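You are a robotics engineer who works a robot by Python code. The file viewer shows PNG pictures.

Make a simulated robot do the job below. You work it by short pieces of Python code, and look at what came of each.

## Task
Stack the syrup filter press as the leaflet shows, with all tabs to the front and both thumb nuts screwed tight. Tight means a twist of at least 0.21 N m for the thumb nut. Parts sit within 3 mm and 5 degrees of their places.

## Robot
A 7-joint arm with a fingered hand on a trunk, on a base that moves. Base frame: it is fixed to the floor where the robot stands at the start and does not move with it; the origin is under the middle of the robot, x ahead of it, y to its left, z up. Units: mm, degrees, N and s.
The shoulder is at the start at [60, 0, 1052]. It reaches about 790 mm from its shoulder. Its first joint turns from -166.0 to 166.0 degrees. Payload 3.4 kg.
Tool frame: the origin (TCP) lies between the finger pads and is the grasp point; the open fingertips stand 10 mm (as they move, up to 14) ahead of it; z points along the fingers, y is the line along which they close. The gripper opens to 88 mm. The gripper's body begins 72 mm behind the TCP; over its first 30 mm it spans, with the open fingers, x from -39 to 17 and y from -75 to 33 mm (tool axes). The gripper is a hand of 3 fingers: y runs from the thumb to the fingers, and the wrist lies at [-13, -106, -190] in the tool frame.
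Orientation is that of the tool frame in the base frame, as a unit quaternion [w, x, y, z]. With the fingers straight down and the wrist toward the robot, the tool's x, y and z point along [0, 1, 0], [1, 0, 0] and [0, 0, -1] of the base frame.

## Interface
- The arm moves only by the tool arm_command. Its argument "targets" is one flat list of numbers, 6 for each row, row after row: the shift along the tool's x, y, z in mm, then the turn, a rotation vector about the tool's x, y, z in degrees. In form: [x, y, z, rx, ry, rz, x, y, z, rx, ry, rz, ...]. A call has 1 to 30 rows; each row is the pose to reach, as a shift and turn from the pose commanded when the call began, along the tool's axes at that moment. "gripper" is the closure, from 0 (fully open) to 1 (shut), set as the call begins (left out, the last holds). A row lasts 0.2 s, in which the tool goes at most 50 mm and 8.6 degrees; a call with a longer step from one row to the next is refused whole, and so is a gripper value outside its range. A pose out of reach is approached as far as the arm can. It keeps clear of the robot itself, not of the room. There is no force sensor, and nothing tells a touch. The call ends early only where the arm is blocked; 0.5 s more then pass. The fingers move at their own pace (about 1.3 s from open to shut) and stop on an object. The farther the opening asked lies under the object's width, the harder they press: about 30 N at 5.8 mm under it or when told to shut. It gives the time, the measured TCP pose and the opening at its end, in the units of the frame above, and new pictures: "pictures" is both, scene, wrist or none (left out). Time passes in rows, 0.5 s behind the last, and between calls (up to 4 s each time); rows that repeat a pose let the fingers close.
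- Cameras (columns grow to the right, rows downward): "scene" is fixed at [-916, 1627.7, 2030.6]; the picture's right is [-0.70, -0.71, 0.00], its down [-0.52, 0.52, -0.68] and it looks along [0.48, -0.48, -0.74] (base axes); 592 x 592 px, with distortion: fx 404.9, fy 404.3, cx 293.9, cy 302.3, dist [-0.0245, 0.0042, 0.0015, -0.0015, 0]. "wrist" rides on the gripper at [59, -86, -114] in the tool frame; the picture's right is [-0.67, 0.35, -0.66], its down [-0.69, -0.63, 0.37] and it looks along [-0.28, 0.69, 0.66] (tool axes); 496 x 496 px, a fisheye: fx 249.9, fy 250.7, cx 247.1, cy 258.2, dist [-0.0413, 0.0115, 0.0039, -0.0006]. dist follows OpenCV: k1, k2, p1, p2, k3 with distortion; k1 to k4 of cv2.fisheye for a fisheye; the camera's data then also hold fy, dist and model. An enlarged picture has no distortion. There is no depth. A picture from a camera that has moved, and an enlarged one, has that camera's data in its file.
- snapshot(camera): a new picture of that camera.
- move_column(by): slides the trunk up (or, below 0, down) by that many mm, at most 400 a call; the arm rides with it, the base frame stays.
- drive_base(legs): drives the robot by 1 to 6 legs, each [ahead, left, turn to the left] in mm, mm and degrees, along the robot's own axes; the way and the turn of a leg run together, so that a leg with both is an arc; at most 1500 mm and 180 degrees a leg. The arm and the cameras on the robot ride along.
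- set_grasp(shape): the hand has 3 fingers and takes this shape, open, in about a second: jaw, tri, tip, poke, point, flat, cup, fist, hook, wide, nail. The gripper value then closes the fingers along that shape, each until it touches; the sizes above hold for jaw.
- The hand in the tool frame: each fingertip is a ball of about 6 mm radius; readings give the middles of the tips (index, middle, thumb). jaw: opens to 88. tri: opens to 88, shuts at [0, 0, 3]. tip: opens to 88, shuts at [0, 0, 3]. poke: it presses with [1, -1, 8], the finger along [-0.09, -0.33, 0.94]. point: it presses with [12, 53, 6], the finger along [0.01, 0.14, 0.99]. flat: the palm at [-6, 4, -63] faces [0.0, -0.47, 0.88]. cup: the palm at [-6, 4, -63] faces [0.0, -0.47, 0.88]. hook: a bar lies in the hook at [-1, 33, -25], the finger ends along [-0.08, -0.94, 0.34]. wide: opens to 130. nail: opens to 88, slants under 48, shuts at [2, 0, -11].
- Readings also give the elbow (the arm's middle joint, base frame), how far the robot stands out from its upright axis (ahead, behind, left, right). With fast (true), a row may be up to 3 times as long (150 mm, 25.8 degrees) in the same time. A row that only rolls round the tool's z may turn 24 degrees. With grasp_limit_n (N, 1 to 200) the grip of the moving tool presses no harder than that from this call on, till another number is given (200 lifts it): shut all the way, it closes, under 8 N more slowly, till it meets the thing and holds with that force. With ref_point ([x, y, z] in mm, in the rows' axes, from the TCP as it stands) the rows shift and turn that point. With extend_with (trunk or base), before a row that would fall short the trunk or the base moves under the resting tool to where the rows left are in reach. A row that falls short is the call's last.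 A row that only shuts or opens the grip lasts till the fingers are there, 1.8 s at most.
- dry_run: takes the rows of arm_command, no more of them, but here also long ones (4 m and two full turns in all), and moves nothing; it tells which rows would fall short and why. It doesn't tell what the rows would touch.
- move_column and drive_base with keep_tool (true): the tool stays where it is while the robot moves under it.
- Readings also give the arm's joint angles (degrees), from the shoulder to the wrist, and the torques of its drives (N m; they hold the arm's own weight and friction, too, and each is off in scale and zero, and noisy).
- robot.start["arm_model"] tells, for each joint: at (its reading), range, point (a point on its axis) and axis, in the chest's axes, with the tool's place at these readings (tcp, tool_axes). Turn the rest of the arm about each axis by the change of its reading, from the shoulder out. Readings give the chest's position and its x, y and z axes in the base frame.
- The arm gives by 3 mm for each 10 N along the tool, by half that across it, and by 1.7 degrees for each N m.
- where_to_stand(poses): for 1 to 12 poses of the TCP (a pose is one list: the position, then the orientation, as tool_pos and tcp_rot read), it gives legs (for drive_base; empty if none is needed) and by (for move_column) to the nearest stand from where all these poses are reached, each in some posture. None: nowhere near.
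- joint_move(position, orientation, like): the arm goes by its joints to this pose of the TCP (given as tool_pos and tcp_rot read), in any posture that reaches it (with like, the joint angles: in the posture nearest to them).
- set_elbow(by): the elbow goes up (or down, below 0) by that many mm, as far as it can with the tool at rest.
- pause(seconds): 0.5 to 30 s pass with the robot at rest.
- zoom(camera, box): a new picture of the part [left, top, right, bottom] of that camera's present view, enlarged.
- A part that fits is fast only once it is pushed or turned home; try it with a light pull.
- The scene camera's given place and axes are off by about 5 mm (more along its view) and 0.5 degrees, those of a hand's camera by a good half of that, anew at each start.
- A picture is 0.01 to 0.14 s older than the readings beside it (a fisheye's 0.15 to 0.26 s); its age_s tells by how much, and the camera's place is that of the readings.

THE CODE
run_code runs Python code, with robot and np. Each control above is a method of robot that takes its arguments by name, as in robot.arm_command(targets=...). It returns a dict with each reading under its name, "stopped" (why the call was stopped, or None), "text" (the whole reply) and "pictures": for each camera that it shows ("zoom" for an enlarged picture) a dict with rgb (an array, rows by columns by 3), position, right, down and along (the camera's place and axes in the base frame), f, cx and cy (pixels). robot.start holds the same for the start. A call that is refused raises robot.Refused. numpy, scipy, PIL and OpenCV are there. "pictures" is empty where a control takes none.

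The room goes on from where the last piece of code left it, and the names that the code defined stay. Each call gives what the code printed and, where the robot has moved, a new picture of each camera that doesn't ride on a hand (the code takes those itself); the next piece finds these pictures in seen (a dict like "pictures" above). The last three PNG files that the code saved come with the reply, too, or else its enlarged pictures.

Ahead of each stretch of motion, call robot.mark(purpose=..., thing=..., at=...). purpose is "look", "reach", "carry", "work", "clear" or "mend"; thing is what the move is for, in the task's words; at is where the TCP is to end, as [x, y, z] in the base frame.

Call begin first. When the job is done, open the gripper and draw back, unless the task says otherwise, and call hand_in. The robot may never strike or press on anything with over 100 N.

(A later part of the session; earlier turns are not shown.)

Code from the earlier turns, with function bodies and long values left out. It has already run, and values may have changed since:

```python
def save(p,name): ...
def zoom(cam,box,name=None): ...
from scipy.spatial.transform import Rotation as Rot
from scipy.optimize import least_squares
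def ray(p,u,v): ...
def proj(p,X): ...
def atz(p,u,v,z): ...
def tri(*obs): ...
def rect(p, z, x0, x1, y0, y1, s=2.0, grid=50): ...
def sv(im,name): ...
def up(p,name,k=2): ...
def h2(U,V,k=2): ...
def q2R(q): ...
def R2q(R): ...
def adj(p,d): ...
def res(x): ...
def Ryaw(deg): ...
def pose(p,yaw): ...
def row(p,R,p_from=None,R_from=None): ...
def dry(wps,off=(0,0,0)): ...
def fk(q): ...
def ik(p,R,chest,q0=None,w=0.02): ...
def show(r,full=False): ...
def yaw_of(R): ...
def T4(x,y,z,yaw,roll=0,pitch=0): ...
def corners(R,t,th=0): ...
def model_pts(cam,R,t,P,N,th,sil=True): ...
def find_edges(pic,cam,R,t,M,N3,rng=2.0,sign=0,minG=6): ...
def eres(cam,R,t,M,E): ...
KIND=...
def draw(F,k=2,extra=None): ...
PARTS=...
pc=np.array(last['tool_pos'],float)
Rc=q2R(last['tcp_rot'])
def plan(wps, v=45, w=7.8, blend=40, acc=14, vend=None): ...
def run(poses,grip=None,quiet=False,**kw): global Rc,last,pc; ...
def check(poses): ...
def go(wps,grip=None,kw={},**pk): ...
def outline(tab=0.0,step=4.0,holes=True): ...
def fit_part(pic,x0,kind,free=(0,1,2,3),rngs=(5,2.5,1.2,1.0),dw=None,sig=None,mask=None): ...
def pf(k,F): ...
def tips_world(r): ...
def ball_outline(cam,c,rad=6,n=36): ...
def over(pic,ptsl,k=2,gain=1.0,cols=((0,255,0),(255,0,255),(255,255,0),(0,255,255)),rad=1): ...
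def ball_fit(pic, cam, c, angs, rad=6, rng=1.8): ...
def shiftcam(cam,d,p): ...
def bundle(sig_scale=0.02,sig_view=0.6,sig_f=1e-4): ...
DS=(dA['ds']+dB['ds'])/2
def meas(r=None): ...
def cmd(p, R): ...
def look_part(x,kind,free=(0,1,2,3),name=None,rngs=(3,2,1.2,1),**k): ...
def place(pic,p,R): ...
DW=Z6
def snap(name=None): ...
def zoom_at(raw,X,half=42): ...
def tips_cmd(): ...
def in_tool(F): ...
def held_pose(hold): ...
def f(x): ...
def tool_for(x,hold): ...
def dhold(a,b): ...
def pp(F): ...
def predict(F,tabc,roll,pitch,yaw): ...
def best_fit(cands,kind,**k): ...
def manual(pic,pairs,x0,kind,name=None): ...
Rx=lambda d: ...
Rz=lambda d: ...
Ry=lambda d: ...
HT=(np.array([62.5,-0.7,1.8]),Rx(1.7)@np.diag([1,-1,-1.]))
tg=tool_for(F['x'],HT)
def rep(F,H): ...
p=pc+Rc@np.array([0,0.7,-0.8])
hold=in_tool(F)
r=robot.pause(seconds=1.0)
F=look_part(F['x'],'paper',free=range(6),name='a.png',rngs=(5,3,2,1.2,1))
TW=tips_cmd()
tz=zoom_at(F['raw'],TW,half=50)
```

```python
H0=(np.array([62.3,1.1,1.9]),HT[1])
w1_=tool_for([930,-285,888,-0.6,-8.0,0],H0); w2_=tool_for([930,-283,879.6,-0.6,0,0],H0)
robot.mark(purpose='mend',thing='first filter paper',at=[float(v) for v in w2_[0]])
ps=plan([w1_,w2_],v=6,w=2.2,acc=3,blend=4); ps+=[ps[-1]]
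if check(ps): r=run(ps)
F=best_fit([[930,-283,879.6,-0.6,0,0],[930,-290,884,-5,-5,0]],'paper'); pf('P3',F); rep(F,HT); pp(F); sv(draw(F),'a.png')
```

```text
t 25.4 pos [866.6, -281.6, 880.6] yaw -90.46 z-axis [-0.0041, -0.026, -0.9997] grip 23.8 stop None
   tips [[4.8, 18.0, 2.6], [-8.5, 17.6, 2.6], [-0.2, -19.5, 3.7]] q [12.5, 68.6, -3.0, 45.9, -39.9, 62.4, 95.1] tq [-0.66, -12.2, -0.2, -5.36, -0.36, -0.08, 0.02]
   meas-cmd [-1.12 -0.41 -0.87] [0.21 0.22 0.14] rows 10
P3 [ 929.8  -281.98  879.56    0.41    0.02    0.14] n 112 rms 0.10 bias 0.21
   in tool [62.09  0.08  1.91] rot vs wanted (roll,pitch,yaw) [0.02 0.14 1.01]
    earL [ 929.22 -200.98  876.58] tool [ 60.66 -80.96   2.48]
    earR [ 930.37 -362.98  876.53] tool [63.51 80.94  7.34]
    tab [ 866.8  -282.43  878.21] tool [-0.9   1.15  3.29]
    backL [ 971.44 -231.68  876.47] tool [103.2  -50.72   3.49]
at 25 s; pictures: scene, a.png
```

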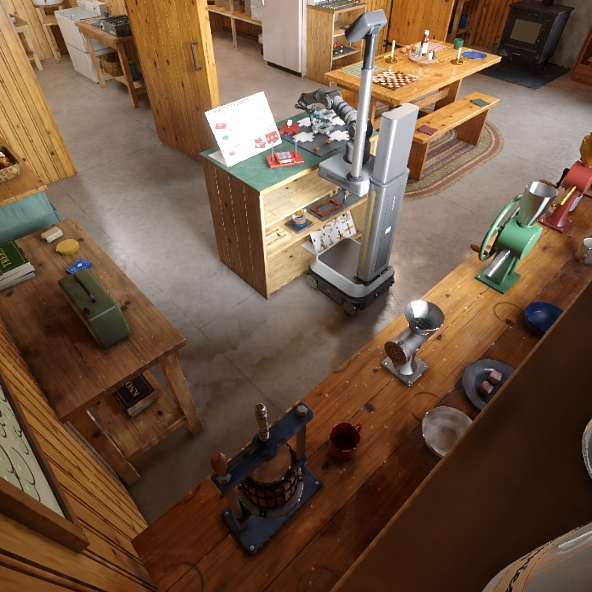

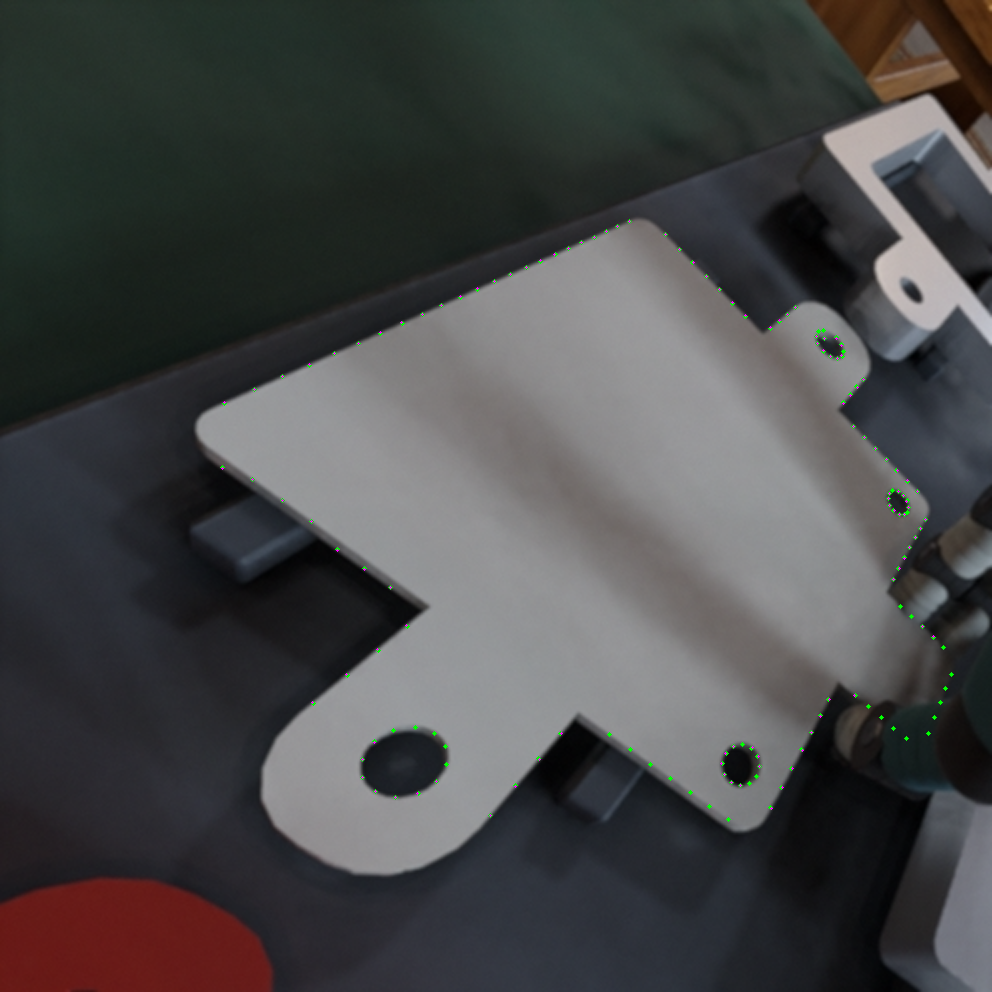

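```python
PARTS['P3']=('paper',[929.8,-282.0,879.56,0.41])
robot.mark(purpose='mend',thing='first filter paper',at=[930,-259.5,915])
r=run([(pc,Rc)],grip=1-42/88,grasp_limit_n=200)
r=go([(pc+[0,0,32],Rc),([930,-259.5,915],Ryaw(0.4))],blend=20)
r=robot.set_grasp(shape='wide'); last=r; show(r)
F=look_part(PARTS['P3'][1],'paper',name='a.png'); pf('P3',F)
TW=tips_cmd(); tz=zoom_at(F['raw'],TW,half=50); sv(over(tz,[np.vstack([ball_outline(tz,c,5.75) for c in TW])],gain=1.6),'b.png')
zz=zoom('scene',[298,98,338,138]); up(zz,'c.png')
```

```text
t 26.7 pos [866.7, -281.4, 880.6] yaw -90.46 z-axis [-0.0041, -0.026, -0.9997] grip 39.8 stop None
   tips [[4.8, 26.2, 3.3], [-9.5, 26.8, 2.7], [0.2, -28.0, 3.1]] q [12.4, 68.6, -3.0, 45.9, -39.9, 62.4, 95.1] tq [-0.18, -11.95, -0.16, -5.79, -0.35, 0.04, -0.01]
   meas-cmd [-1.02 -0.21 -0.87] [0.21 0.22 0.14] rows 1
t 30.3 pos [929.9, -258.9, 914.6] yaw 0.40 z-axis [0.0, -0.0028, -1.0] grip 39.8 stop None
   tips [[4.8, 26.2, 3.3], [-9.5, 26.8, 2.7], [0.2, -28.0, 3.1]] q [41.2, 72.6, 45.1, 43.4, -33.5, 39.8, -17.6] tq [-0.43, -12.22, 2.27, -4.16, -0.06, -0.53, 0.02]
   meas-cmd [-0.1  0.6 -0.4] [-0.16 -0.    0.  ] rows 15
t 31.2 pos [929.9, -258.8, 914.5] yaw 0.32 z-axis [0.0, -0.0028, -1.0] grip 127.0 stop None
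   tips [[5.1, 68.8, -10.9], [-9.4, 67.1, -8.7], [-1.0, -70.6, -11.1]] q [41.2, 72.5, 45.1, 43.5, -33.5, 39.8, -17.5] tq [-0.27, -11.91, 2.58, -4.36, 0.0, -0.49, -0.01]
P3 [ 930.25 -282.26  879.12    0.19    0.      0.  ] n 83 rms 0.14 bias 0.25
at 31 s; pictures: scene, a.png, b.png, c.png
```

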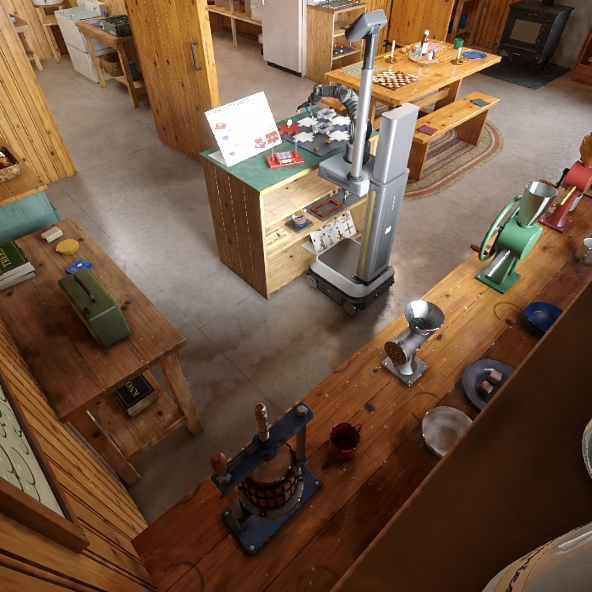

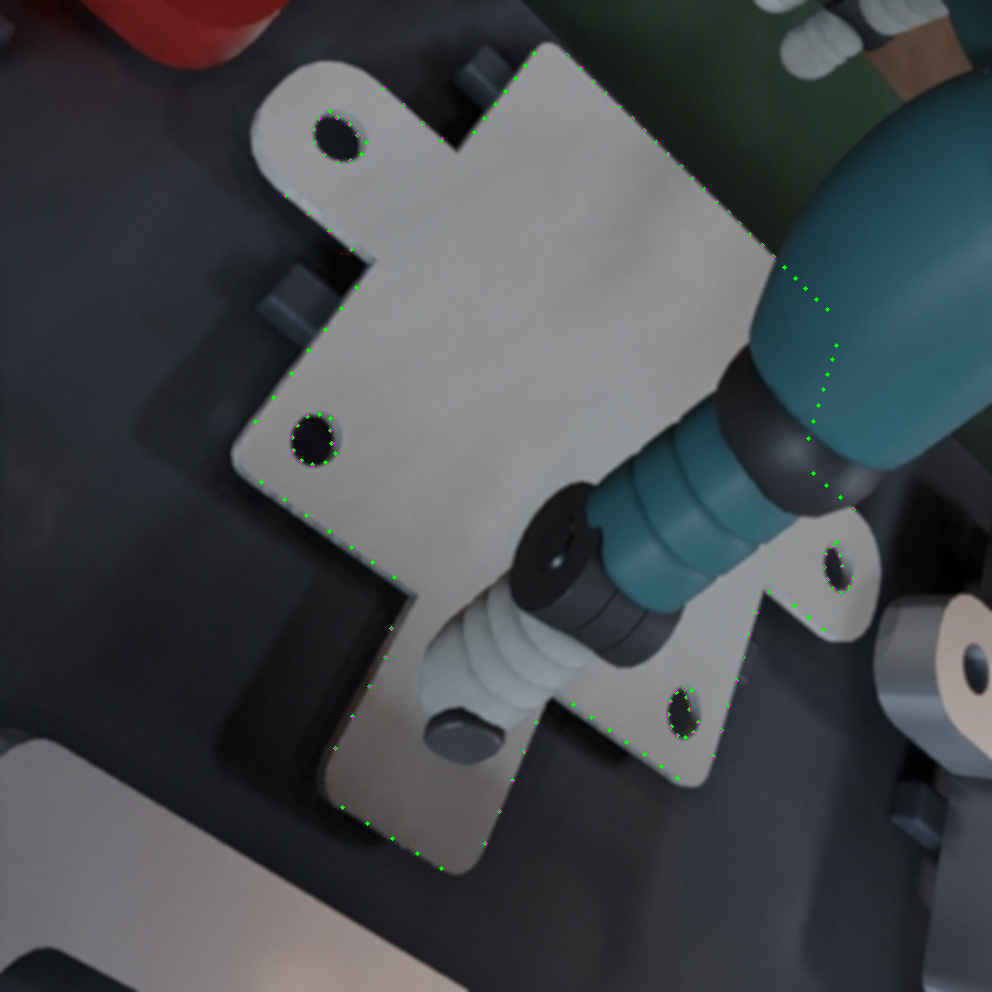

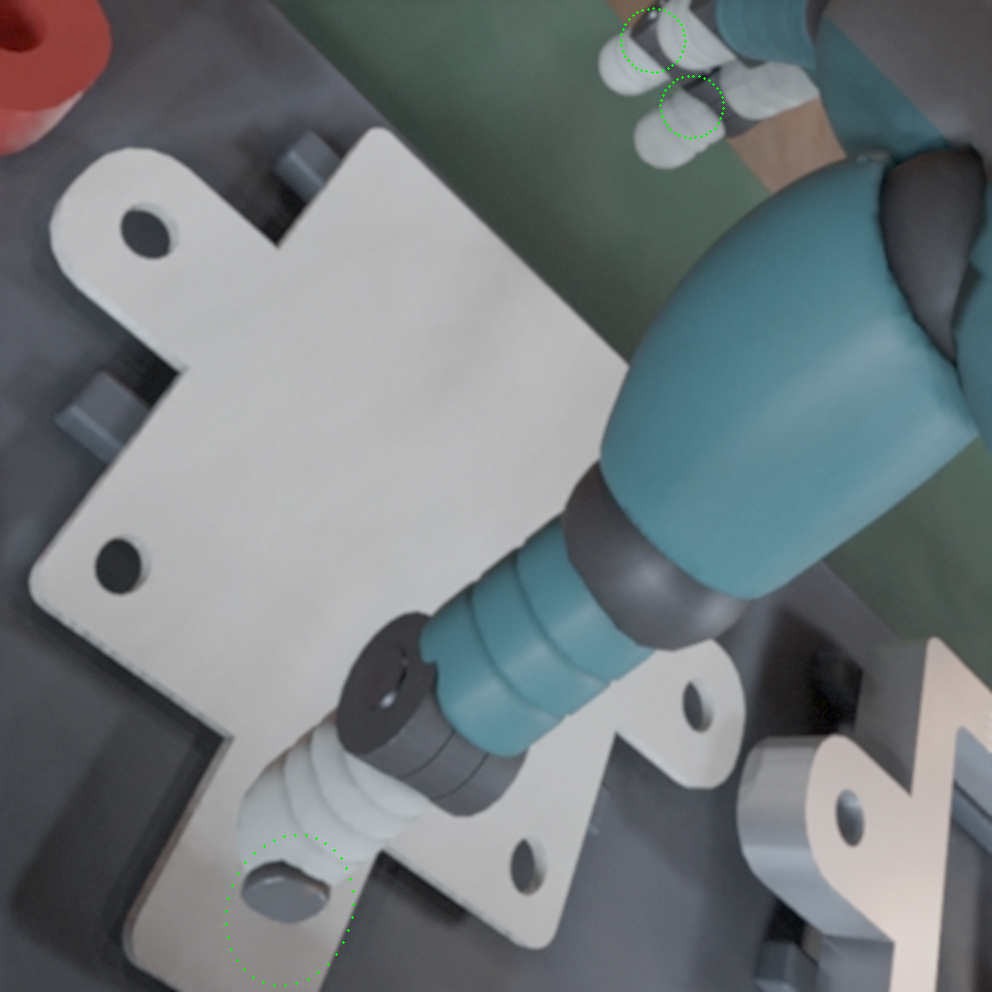

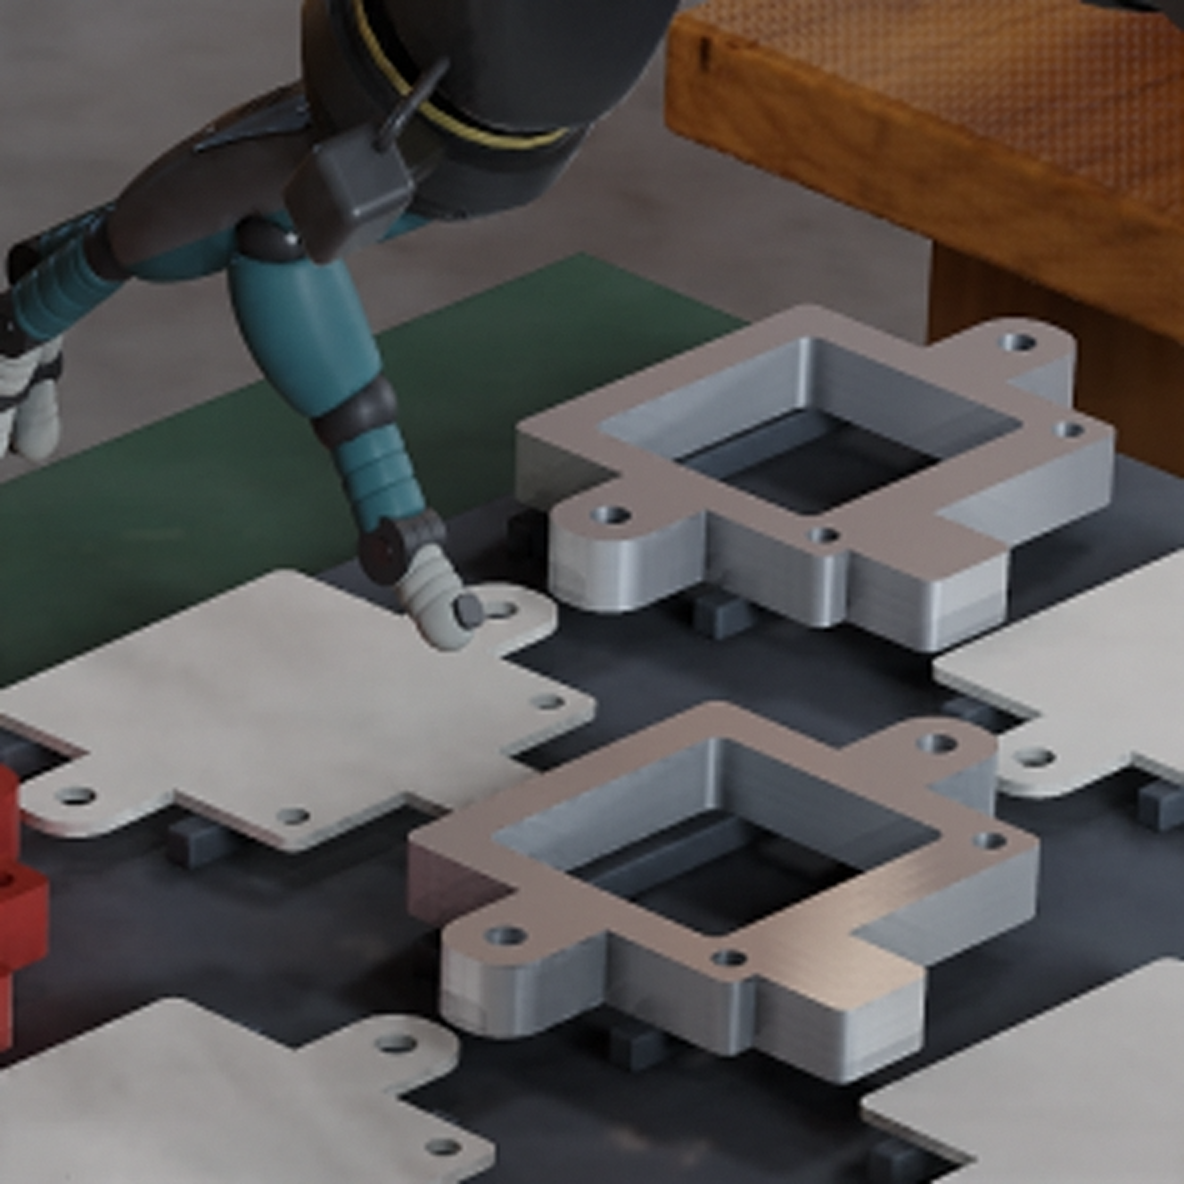

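```python
robot.mark(purpose='reach',thing='first filter paper',at=[930,-259.5,890])
ps=plan([([930.2,-259.5,892],Ryaw(0.3))],v=12,acc=6); r=run(ps+[ps[-1]],grip=1-108/130)
F=look_part(PARTS['P3'][1],'paper',name='a.png'); pf('P3',F)
TW=tips_cmd(); tz=zoom_at(F['raw'],TW,half=50); sv(over(tz,[np.vstack([ball_outline(tz,c,5.75) for c in TW])],gain=1.6),'b.png')
zz=zoom('scene',[293,104,325,136]); cam=adj(zz,DS); sv(over(zz,[np.vstack([ball_outline(cam,c,5.75) for c in TW])]),'c.png')
```

```text
t 32.6 pos [930.4, -261.0, 891.7] yaw 0.32 z-axis [0.0, -0.0028, -1.0] grip 107.4 stop None
   tips [[5.0, 57.3, -1.9], [-10.0, 58.5, -2.0], [0.0, -56.7, -3.8]] q [40.7, 75.4, 44.5, 42.3, -33.5, 38.0, -18.6] tq [-0.37, -12.08, 2.48, -4.36, -0.01, -0.46, 0.0]
   meas-cmd [ 0.2 -1.5 -0.3] [-0.16 -0.    0.02] rows 5
P3 [ 930.02 -280.65  879.41    0.06    0.      0.  ] n 86 rms 0.14 bias 0.24
at 33 s; pictures: scene, a.png, b.png, c.png
```

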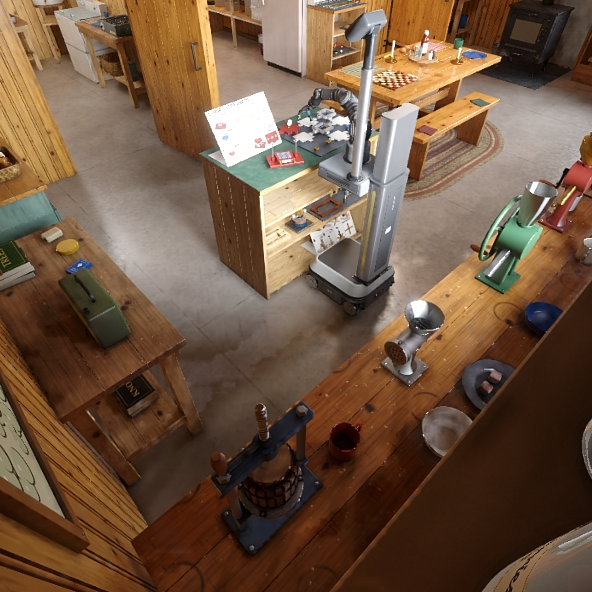

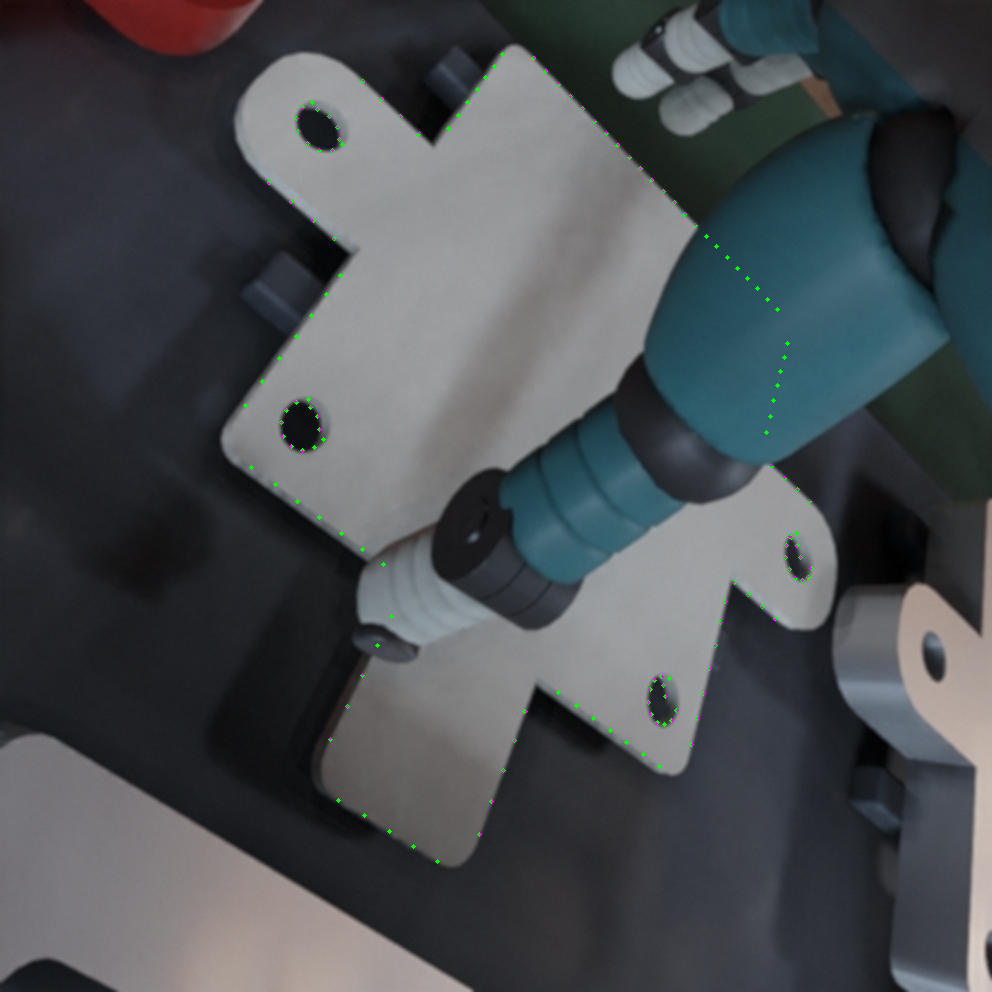

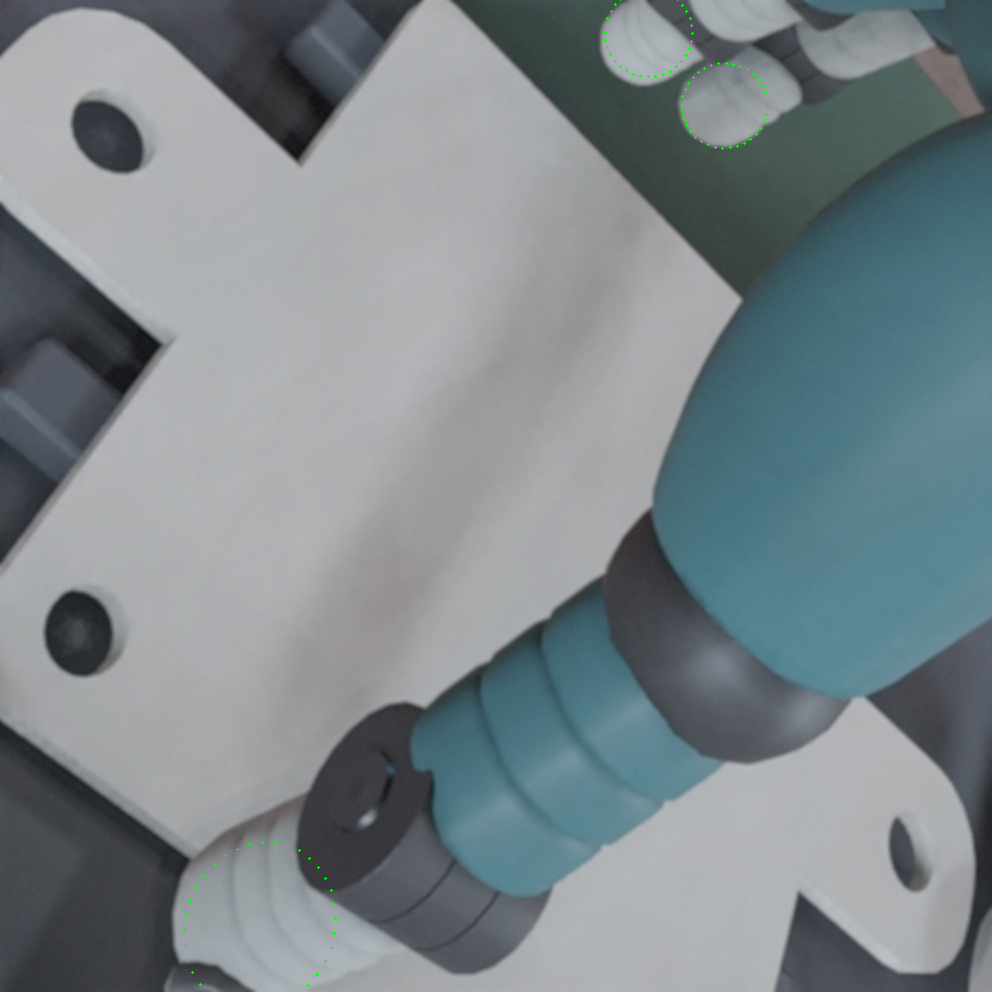

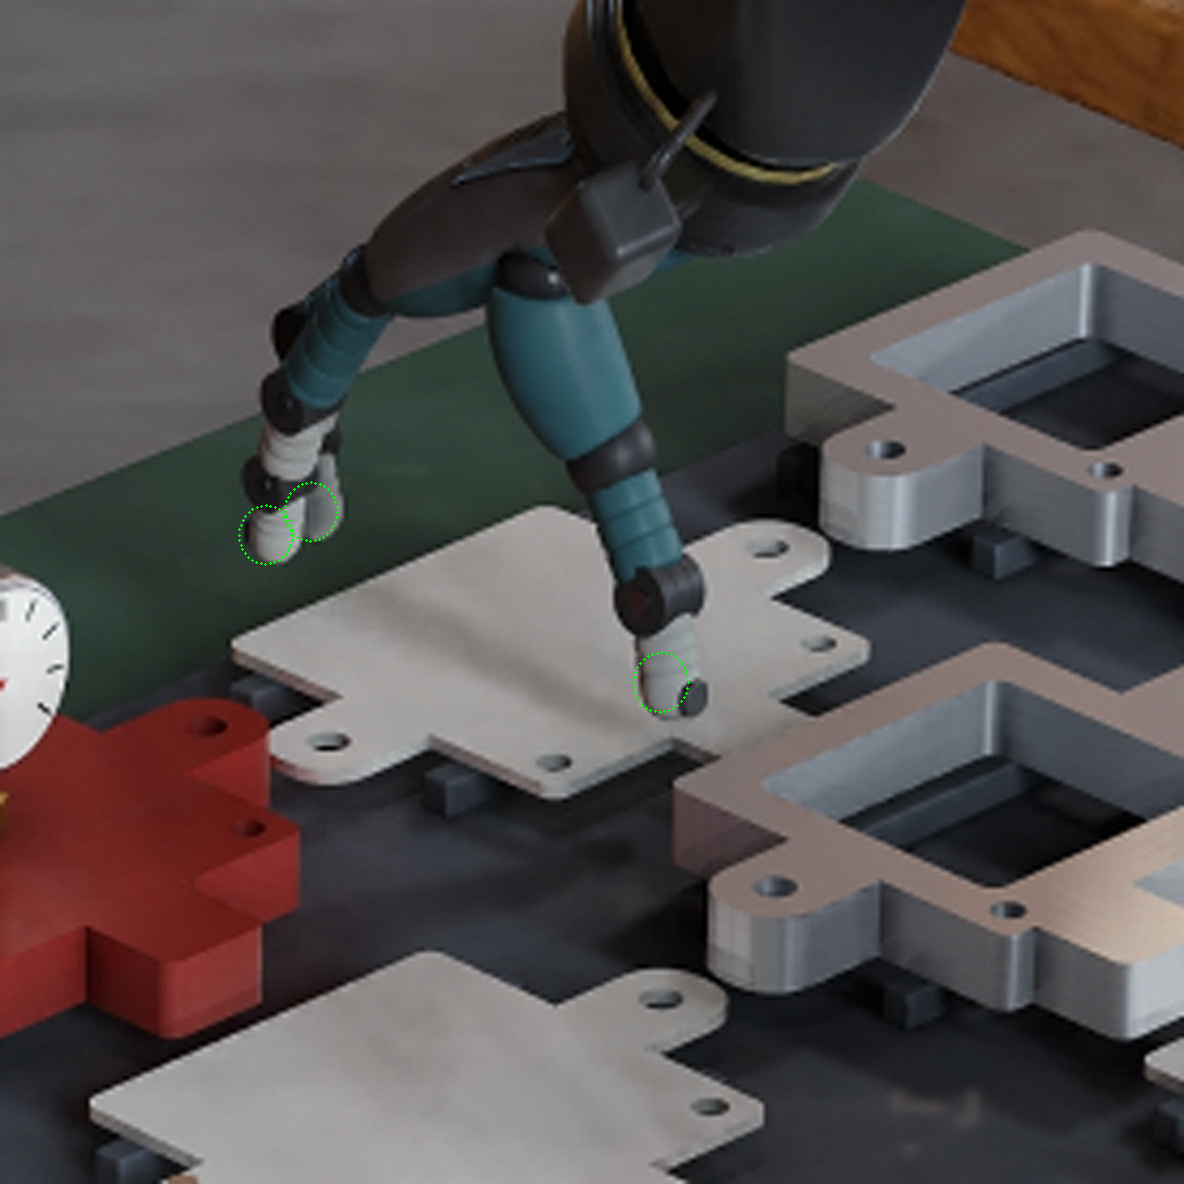

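```python
RW=np.array([[0,1,0],[1,0,0],[0,0,-1.]])   # part axes in the tool frame for the wide grasp
def HW(s,ztop,tilt=0.8): return (np.array([-s,0.3,ztop]),Rx(tilt)@RW)
F=look_part(PARTS['P3'][1],'paper'); pf('P3',F)
H=HW(22.8,-4.1); tg=tool_for(F['x'],H); print(tg[0])
robot.mark(purpose='reach',thing='first filter paper',at=[float(v) for v in tg[0]])
ps=plan([(tg[0]+[0,0,10],tg[1]),tg],v=6,acc=4,blend=3); r=run(ps+[ps[-1]],grip=1-115/130)
F=look_part(F['x'],'paper',free=range(6),name='a.png'); pf('P3',F); rep(F,H)
zz=zoom('scene',[293,104,325,136]); cam=adj(zz,DS); sv(over(zz,[np.vstack([ball_outline(cam,c,5.75) for c in tips_cmd()])]),'c.png')
```

```text
P3 [ 930.02 -280.66  879.4     0.06    0.      0.  ] n 86 rms 0.14 bias 0.26
[ 929.75 -257.86  875.3 ]
t 33.8 pos [930.9, -258.9, 874.2] yaw 0.00 z-axis [0.0099, -0.0014, -0.9999] grip 114.2 stop None
   tips [[5.1, 63.3, -6.6], [-9.7, 63.0, -5.1], [-0.2, -63.1, -6.2]] q [41.1, 76.2, 43.5, 44.5, -33.8, 34.4, -17.6] tq [0.2, -12.2, 2.38, -3.99, -0.03, -0.57, 0.0]
   meas-cmd [ 1.15 -1.04 -1.1 ] [-0.08  0.23 -0.06] rows 5
P3 [ 929.76 -280.96  879.41    0.46    0.14   -0.07] n 91 rms 0.14 bias 0.20
   in tool [-23.11   0.05  -4.11] rot vs wanted (roll,pitch,yaw) [ 0.14 -0.07  0.4 ]
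at 34 s; pictures: scene, a.png, c.png
```

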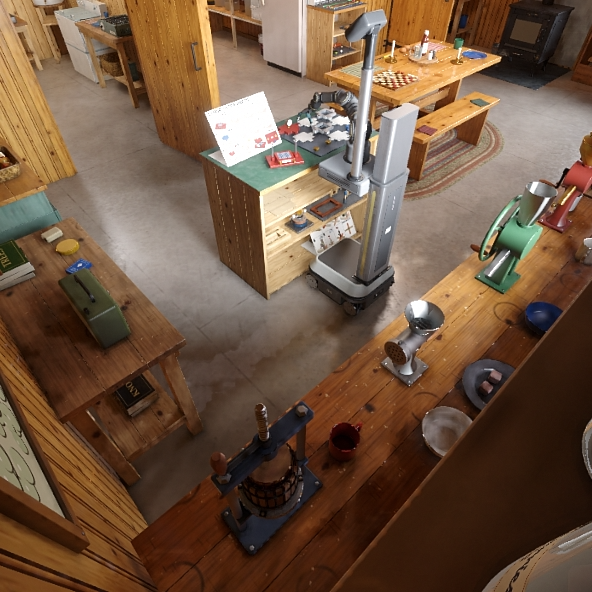

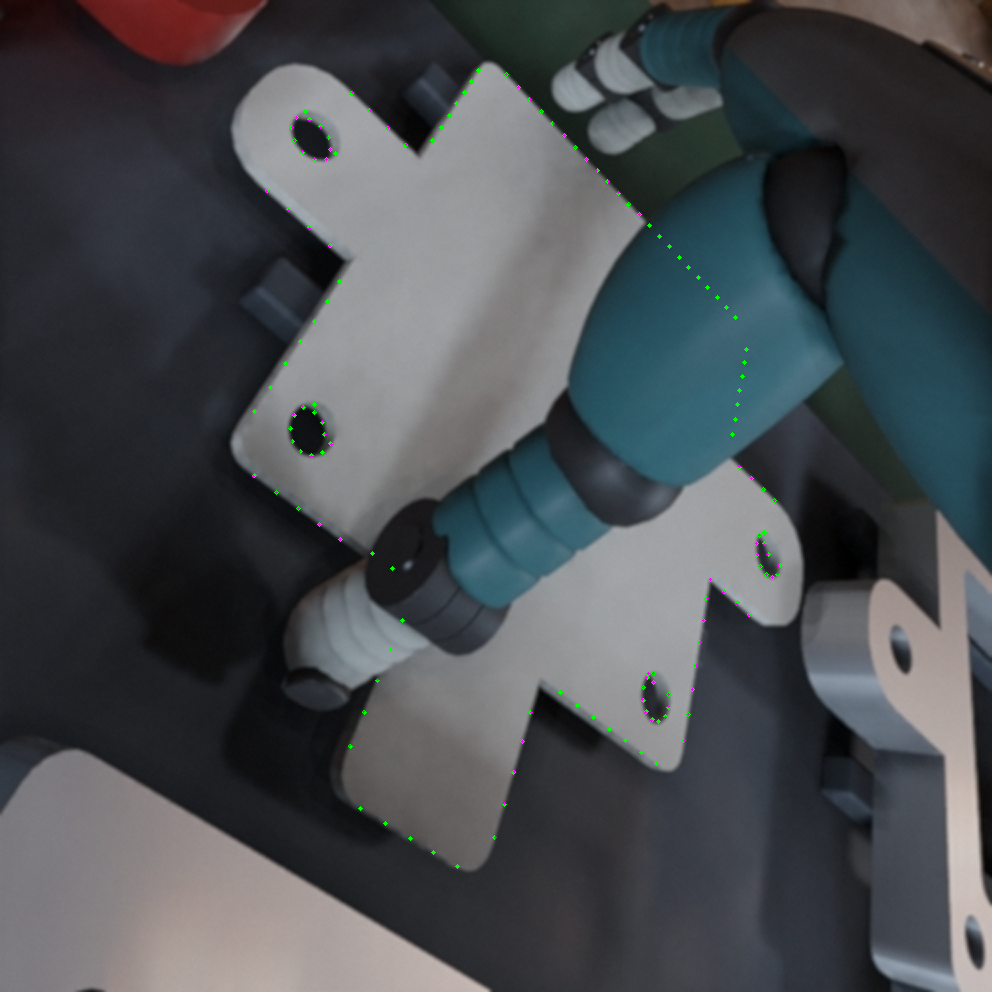

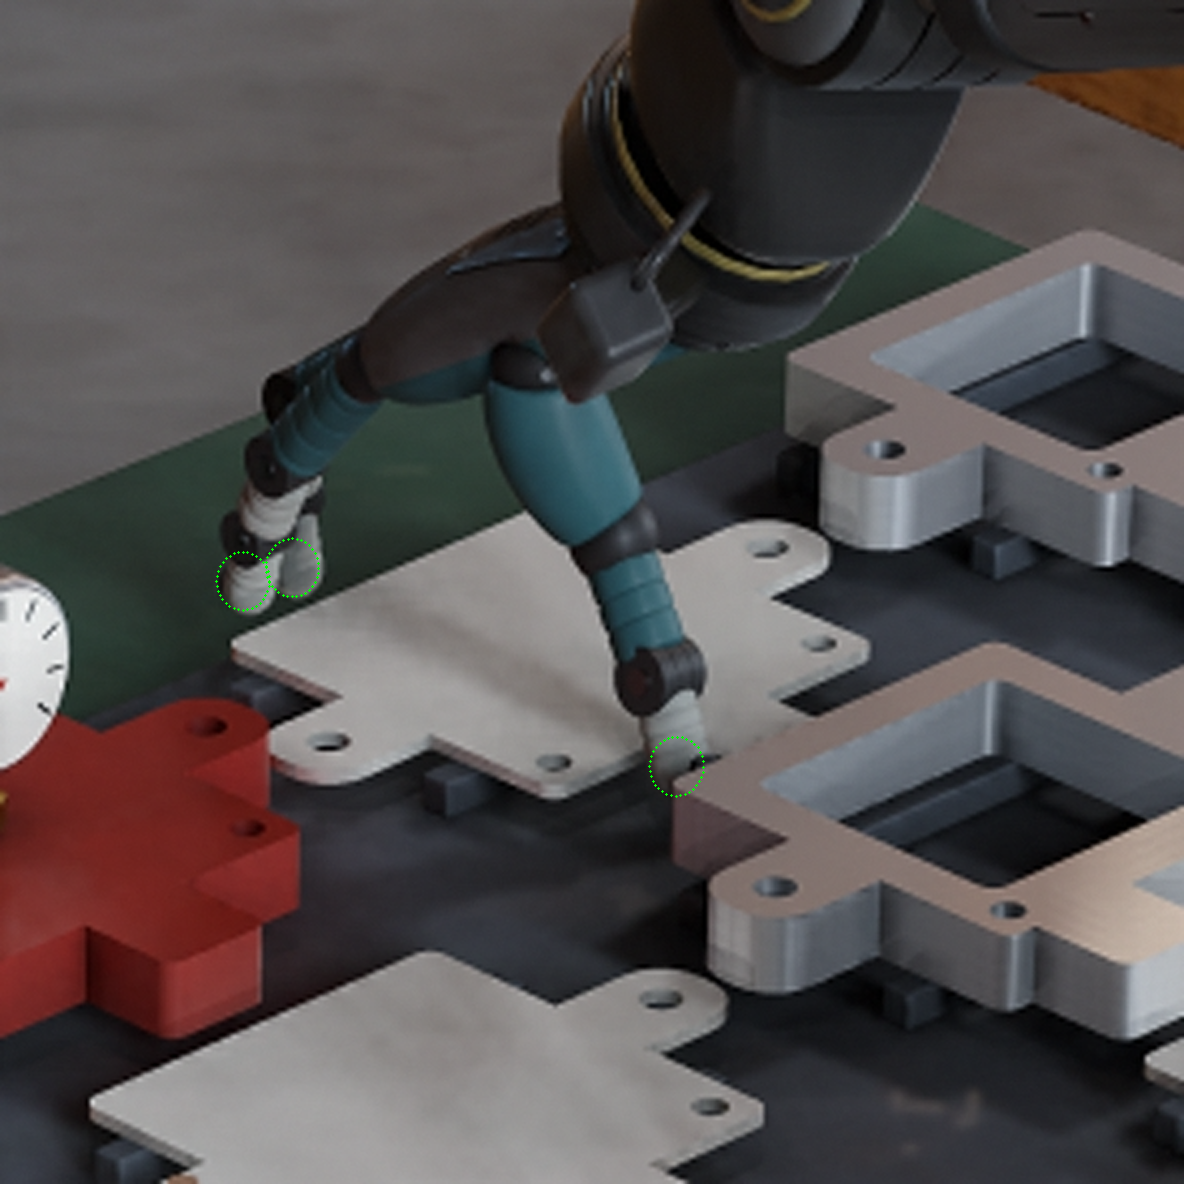

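```python
r=run([(pc,Rc)]*3,grip=1.0,grasp_limit_n=10)
F=look_part(F['x'],'paper',free=range(6)); pf('P3',F); rep(F,H); hold=in_tool(F)
robot.mark(purpose='carry',thing='first filter paper',at=[698,177,895])
ps=plan([(pc+np.array([0,0,6.]),Rc)],v=4,acc=3); r=run(ps+[ps[-1]])
F=look_part(held_pose(hold),'paper',free=range(6),rngs=(5,3,2,1.2,1)); pf('P3',F); rep(F,H)
r=robot.pause(seconds=1.5); last=r; show(r)
F=look_part(F['x'],'paper',free=range(6),name='a.png',rngs=(5,3,2,1.2,1)); pf('P3',F); rep(F,H); pp(F)
zz=zoom('scene',[293,104,325,136]); cam=adj(zz,DS); sv(over(zz,[np.vstack([ball_outline(cam,c,5.75) for c in tips_cmd()])]),'c.png')
```

```text
t 35.4 pos [930.7, -258.5, 876.7] yaw -0.16 z-axis [0.0212, -0.0043, -0.9998] grip 101.8 stop None
   tips [[5.3, 56.4, -1.3], [-9.3, 51.1, 2.3], [-0.8, -61.1, -3.4]] q [41.3, 76.0, 43.6, 44.8, -33.7, 33.9, -17.6] tq [0.22, -10.2, 1.69, -2.63, -0.12, 0.34, -0.04]
   meas-cmd [ 0.95 -0.64  1.4 ] [-0.24 -0.42 -0.22] rows 3
P3 [ 927.56 -280.91  878.21    0.15    0.15    0.  ] n 90 rms 0.15 bias 0.19
   in tool [-23.05  -2.18  -2.94] rot vs wanted (roll,pitch,yaw) [0.15 0.   0.09]
t 36.4 pos [930.9, -258.5, 879.7] yaw -0.00 z-axis [0.0127, 0.0014, -0.9999] grip 94.2 stop None
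   tips [[5.0, 52.3, 2.1], [-8.7, 51.8, 3.3], [1.3, -56.1, -0.8]] q [41.0, 75.8, 43.7, 44.1, -33.5, 35.1, -17.7] tq [-0.84, -11.43, 2.64, -4.47, 0.0, -0.42, -0.06]
   meas-cmd [ 1.15 -0.64 -1.6 ] [ 0.08  0.07 -0.06] rows 4
P3 [ 928.92 -280.57  883.19   -0.11   -1.44   -1.08] n 81 rms 0.15 bias 0.23
   in tool [-22.71  -0.83  -1.9 ] rot vs wanted (roll,pitch,yaw) [-1.44 -1.08 -0.18]
t 37.9 pos [931.0, -258.5, 880.0] yaw -0.08 z-axis [0.0127, 0.0014, -0.9999] grip 91.6 stop None
   tips [[5.0, 52.3, 2.1], [-8.7, 51.8, 3.3], [0.3, -56.5, -0.8]] q [40.9, 75.8, 43.7, 44.0, -33.5, 35.2, -17.7] tq [-0.06, -11.49, 2.28, -4.03, -0.07, -0.36, -0.04]
P3 [ 928.5  -280.87  880.98    0.18   -1.68   -0.73] n 57 rms 0.14 bias 2.19
   in tool [-23.01  -1.28   0.3 ] rot vs wanted (roll,pitch,yaw) [-1.67 -0.73  0.11]
    earL [ 928.32 -199.99  875.61] tool [57.87 -1.45  5.67]
    earR [ 928.76 -361.92  880.35] tool [-104.06   -1.12    0.94]
    tab [ 865.53 -281.1   878.67] tool [-23.18 -64.28   1.73]
    backL [ 970.4  -230.85  877.05] tool [26.97 40.61  4.81]
at 38 s; pictures: scene, a.png, c.png
```

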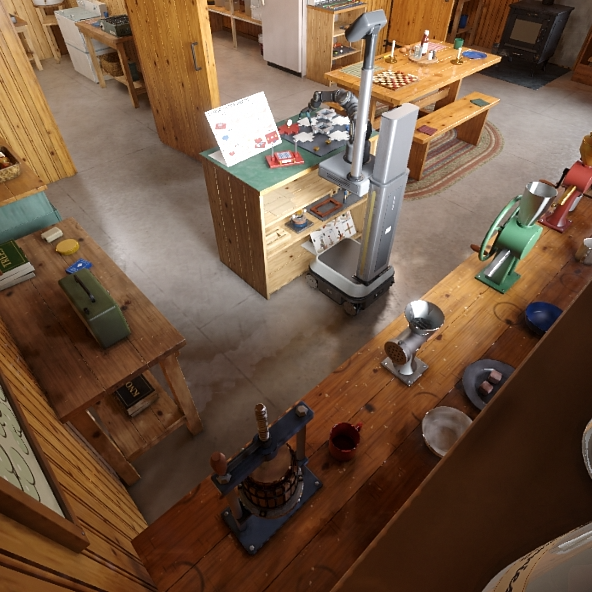

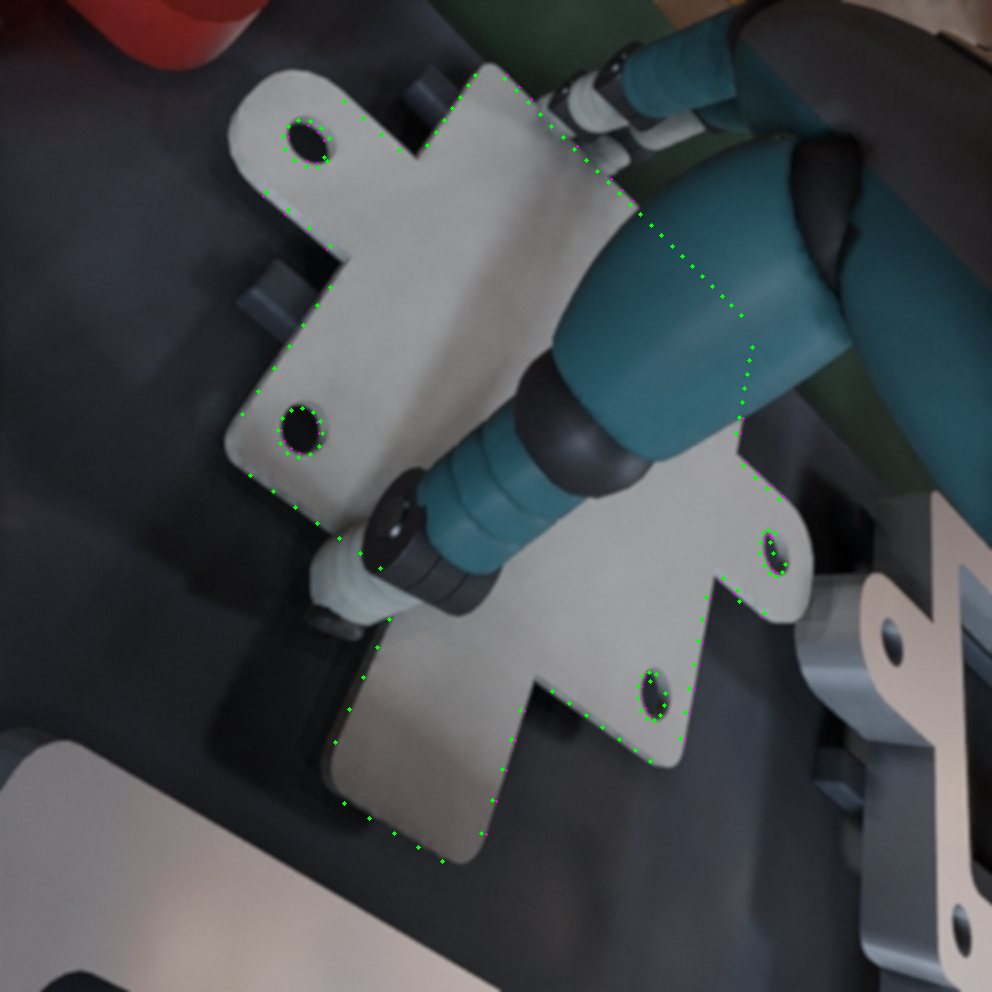

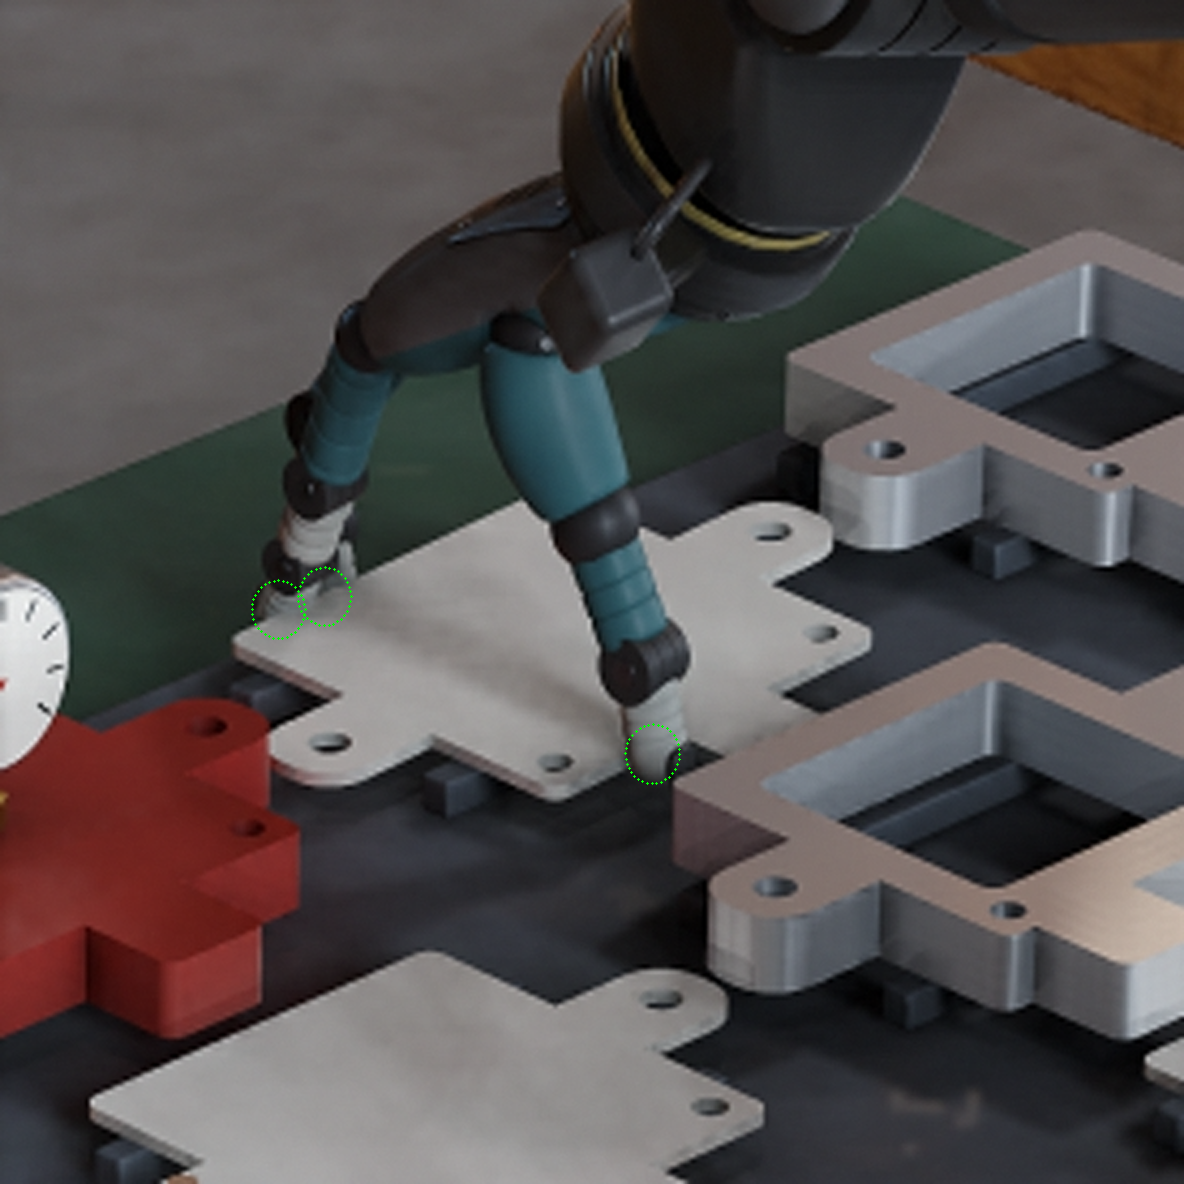

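```python
def fit_part(pic,x0,kind,free=(0,1,2,3),rngs=(5,2.5,1.2,1.0),dw=None,sig=None,mask=None):
    cam=adj(pic,DW if dw is None else dw); x=np.array(list(x0)+[0]*(6-len(x0)),float); K=KIND[kind]; P,N=outline(K['tab']); free=list(free); xp=x.copy(); b=0.25 if kind=='paper' else 0.12
    if mask is not None: m=mask(P); P=P[m];N=N[m]
    for it,rng in enumerate(rngs):
        R,t=T4(*x); M,N3,fc=model_pts(cam,R,t,P,N,K['th'],False)
        E=find_edges(pic,cam,R,t,M,N3,rng,K['sign'],K['minG'])
        if K['sil'] and it>0:
            Mb=M.copy(); Mb[:,2]=-K['th']; Eb=find_edges(pic,cam,R,t,Mb,N3,rng,K['sign'],K['minG']); db={int(e[0]):e for e in Eb}; dt={int(e[0]):e for e in E}
            ut=proj(cam,(R@M.T).T+t); ub=proj(cam,(R@Mb.T).T+t); EE=[]
            for i in range(len(M)):
                et=dt.get(i); eb=db.get(i)
                if not fc[i]:
                    if et is not None: EE.append(et)
                    continue
                e=et if et is not None else eb
                if e is None: continue
                sep=abs((ub[i]-ut[i])@e[3:5])
                if sep<0.8:
                    if et is not None: EE.append(et)
                elif sep>3.5:
                    if eb is not None and (et is None or (eb[6]>et[6] and np.linalg.norm(eb[1:3]-et[1:3])>1.5)): M[i]=Mb[i]; EE.append(eb)
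                    elif et is not None: EE.append(et)
            E=np.array(EE)
        wgt=np.where(fc[E[:,0].astype(int)],0.5,1.0)
        def f(v):
            y=x.copy();y[free]=v; r=wgt*(eres(cam,*T4(*y),M,E)+b)/np.maximum(E[:,5],1.0)
            return r if sig is None else np.r_[r,0.2*(v-xp[free])/np.array(sig)]
        s=least_squares(f,x[free],loss='cauchy' if it else 'soft_l1',f_scale=max(0.12,rng/8)); x[free]=s.x
    r=s.fun[:len(E)]/wgt; ok=np.abs(r)<0.5
    return dict(x=x,M=M,E=E[ok],pic=pic,n=int(ok.sum()),rms=float(np.sqrt(np.mean(r[ok]**2))),kind=kind,r=r[ok],cam=cam,b=b)
F=look_part([928.9,-280.6,882.5,-0.1,-1.5,-1],'paper',free=range(6),rngs=(2,1.5,1.2,1)); pf('P3',F); rep(F,H); hold=in_tool(F)
ps=plan([(pc+np.array([0,0,8.]),Rc)],v=5,acc=4); r=run(ps+[ps[-1]])
F=look_part(held_pose(hold),'paper',free=range(6),rngs=(3,2,1.2,1)); pf('P3',F); rep(F,H)
r=robot.pause(seconds=1.5); last=r; show(r)
F=look_part(F['x'],'paper',free=range(6),name='a.png',rngs=(3,2,1.2,1)); pf('P3',F); rep(F,H); pp(F)
zz=zoom('scene',[293,104,325,136]); cam=adj(zz,DS); sv(over(zz,[np.vstack([ball_outline(cam,c,5.75) for c in tips_cmd()])]),'c.png')
```

```text
P3 [ 928.96 -280.8   881.93    0.07   -1.7    -0.66] n 83 rms 0.14 bias 0.25
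   in tool [-22.95  -0.81  -0.65] rot vs wanted (roll,pitch,yaw) [-1.7  -0.66  0.  ]
t 39.2 pos [930.2, -259.3, 890.4] yaw 0.00 z-axis [0.0156, -0.0014, -0.9999] grip 72.6 stop None
   tips [[5.1, 32.8, 5.6], [-8.8, 35.8, 3.1], [-0.1, -37.6, 4.2]] q [41.3, 74.2, 43.6, 45.3, -33.3, 35.5, -17.2] tq [-0.41, -10.66, 2.14, -3.41, -0.06, -0.22, 0.0]
   meas-cmd [ 0.45 -1.44  1.1 ] [-0.08 -0.09 -0.06] rows 4
P3 [ 928.46 -280.18  888.66   -0.56   -2.      4.28] n 14 rms 0.14 bias 0.25
   in tool [-22.32  -1.33   0.61] rot vs wanted (roll,pitch,yaw) [-1.98  4.29 -0.55]
t 40.7 pos [929.8, -259.8, 889.4] yaw -0.16 z-axis [0.0141, -0.0028, -0.9999] grip 20.9 stop None
   tips [[4.2, 11.7, 1.6], [-9.2, 13.4, 2.4], [0.9, -14.4, 0.8]] q [41.3, 74.3, 43.6, 45.3, -33.3, 35.5, -17.2] tq [-0.15, -11.65, 2.43, -3.96, -0.03, -0.29, 0.0]
P3 [ 927.53 -283.37  886.31   -0.13   -5.58    1.8 ] n 44 rms 0.22 bias 0.25
   in tool [-25.51  -2.29   2.95] rot vs wanted (roll,pitch,yaw) [-5.58  1.8  -0.11]
    earL [ 927.38 -203.04  875.45] tool [54.82 -2.51 13.81]
    earR [ 927.49 -364.27  891.21] tool [-106.42   -2.34   -1.94]
    tab [ 864.51 -283.37  886.79] tool [-25.44 -65.29   1.59]
    backL [ 969.38 -233.99  877.15] tool [23.82 39.48 12.7 ]
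at 41 s; pictures: scene, a.png, c.png
```

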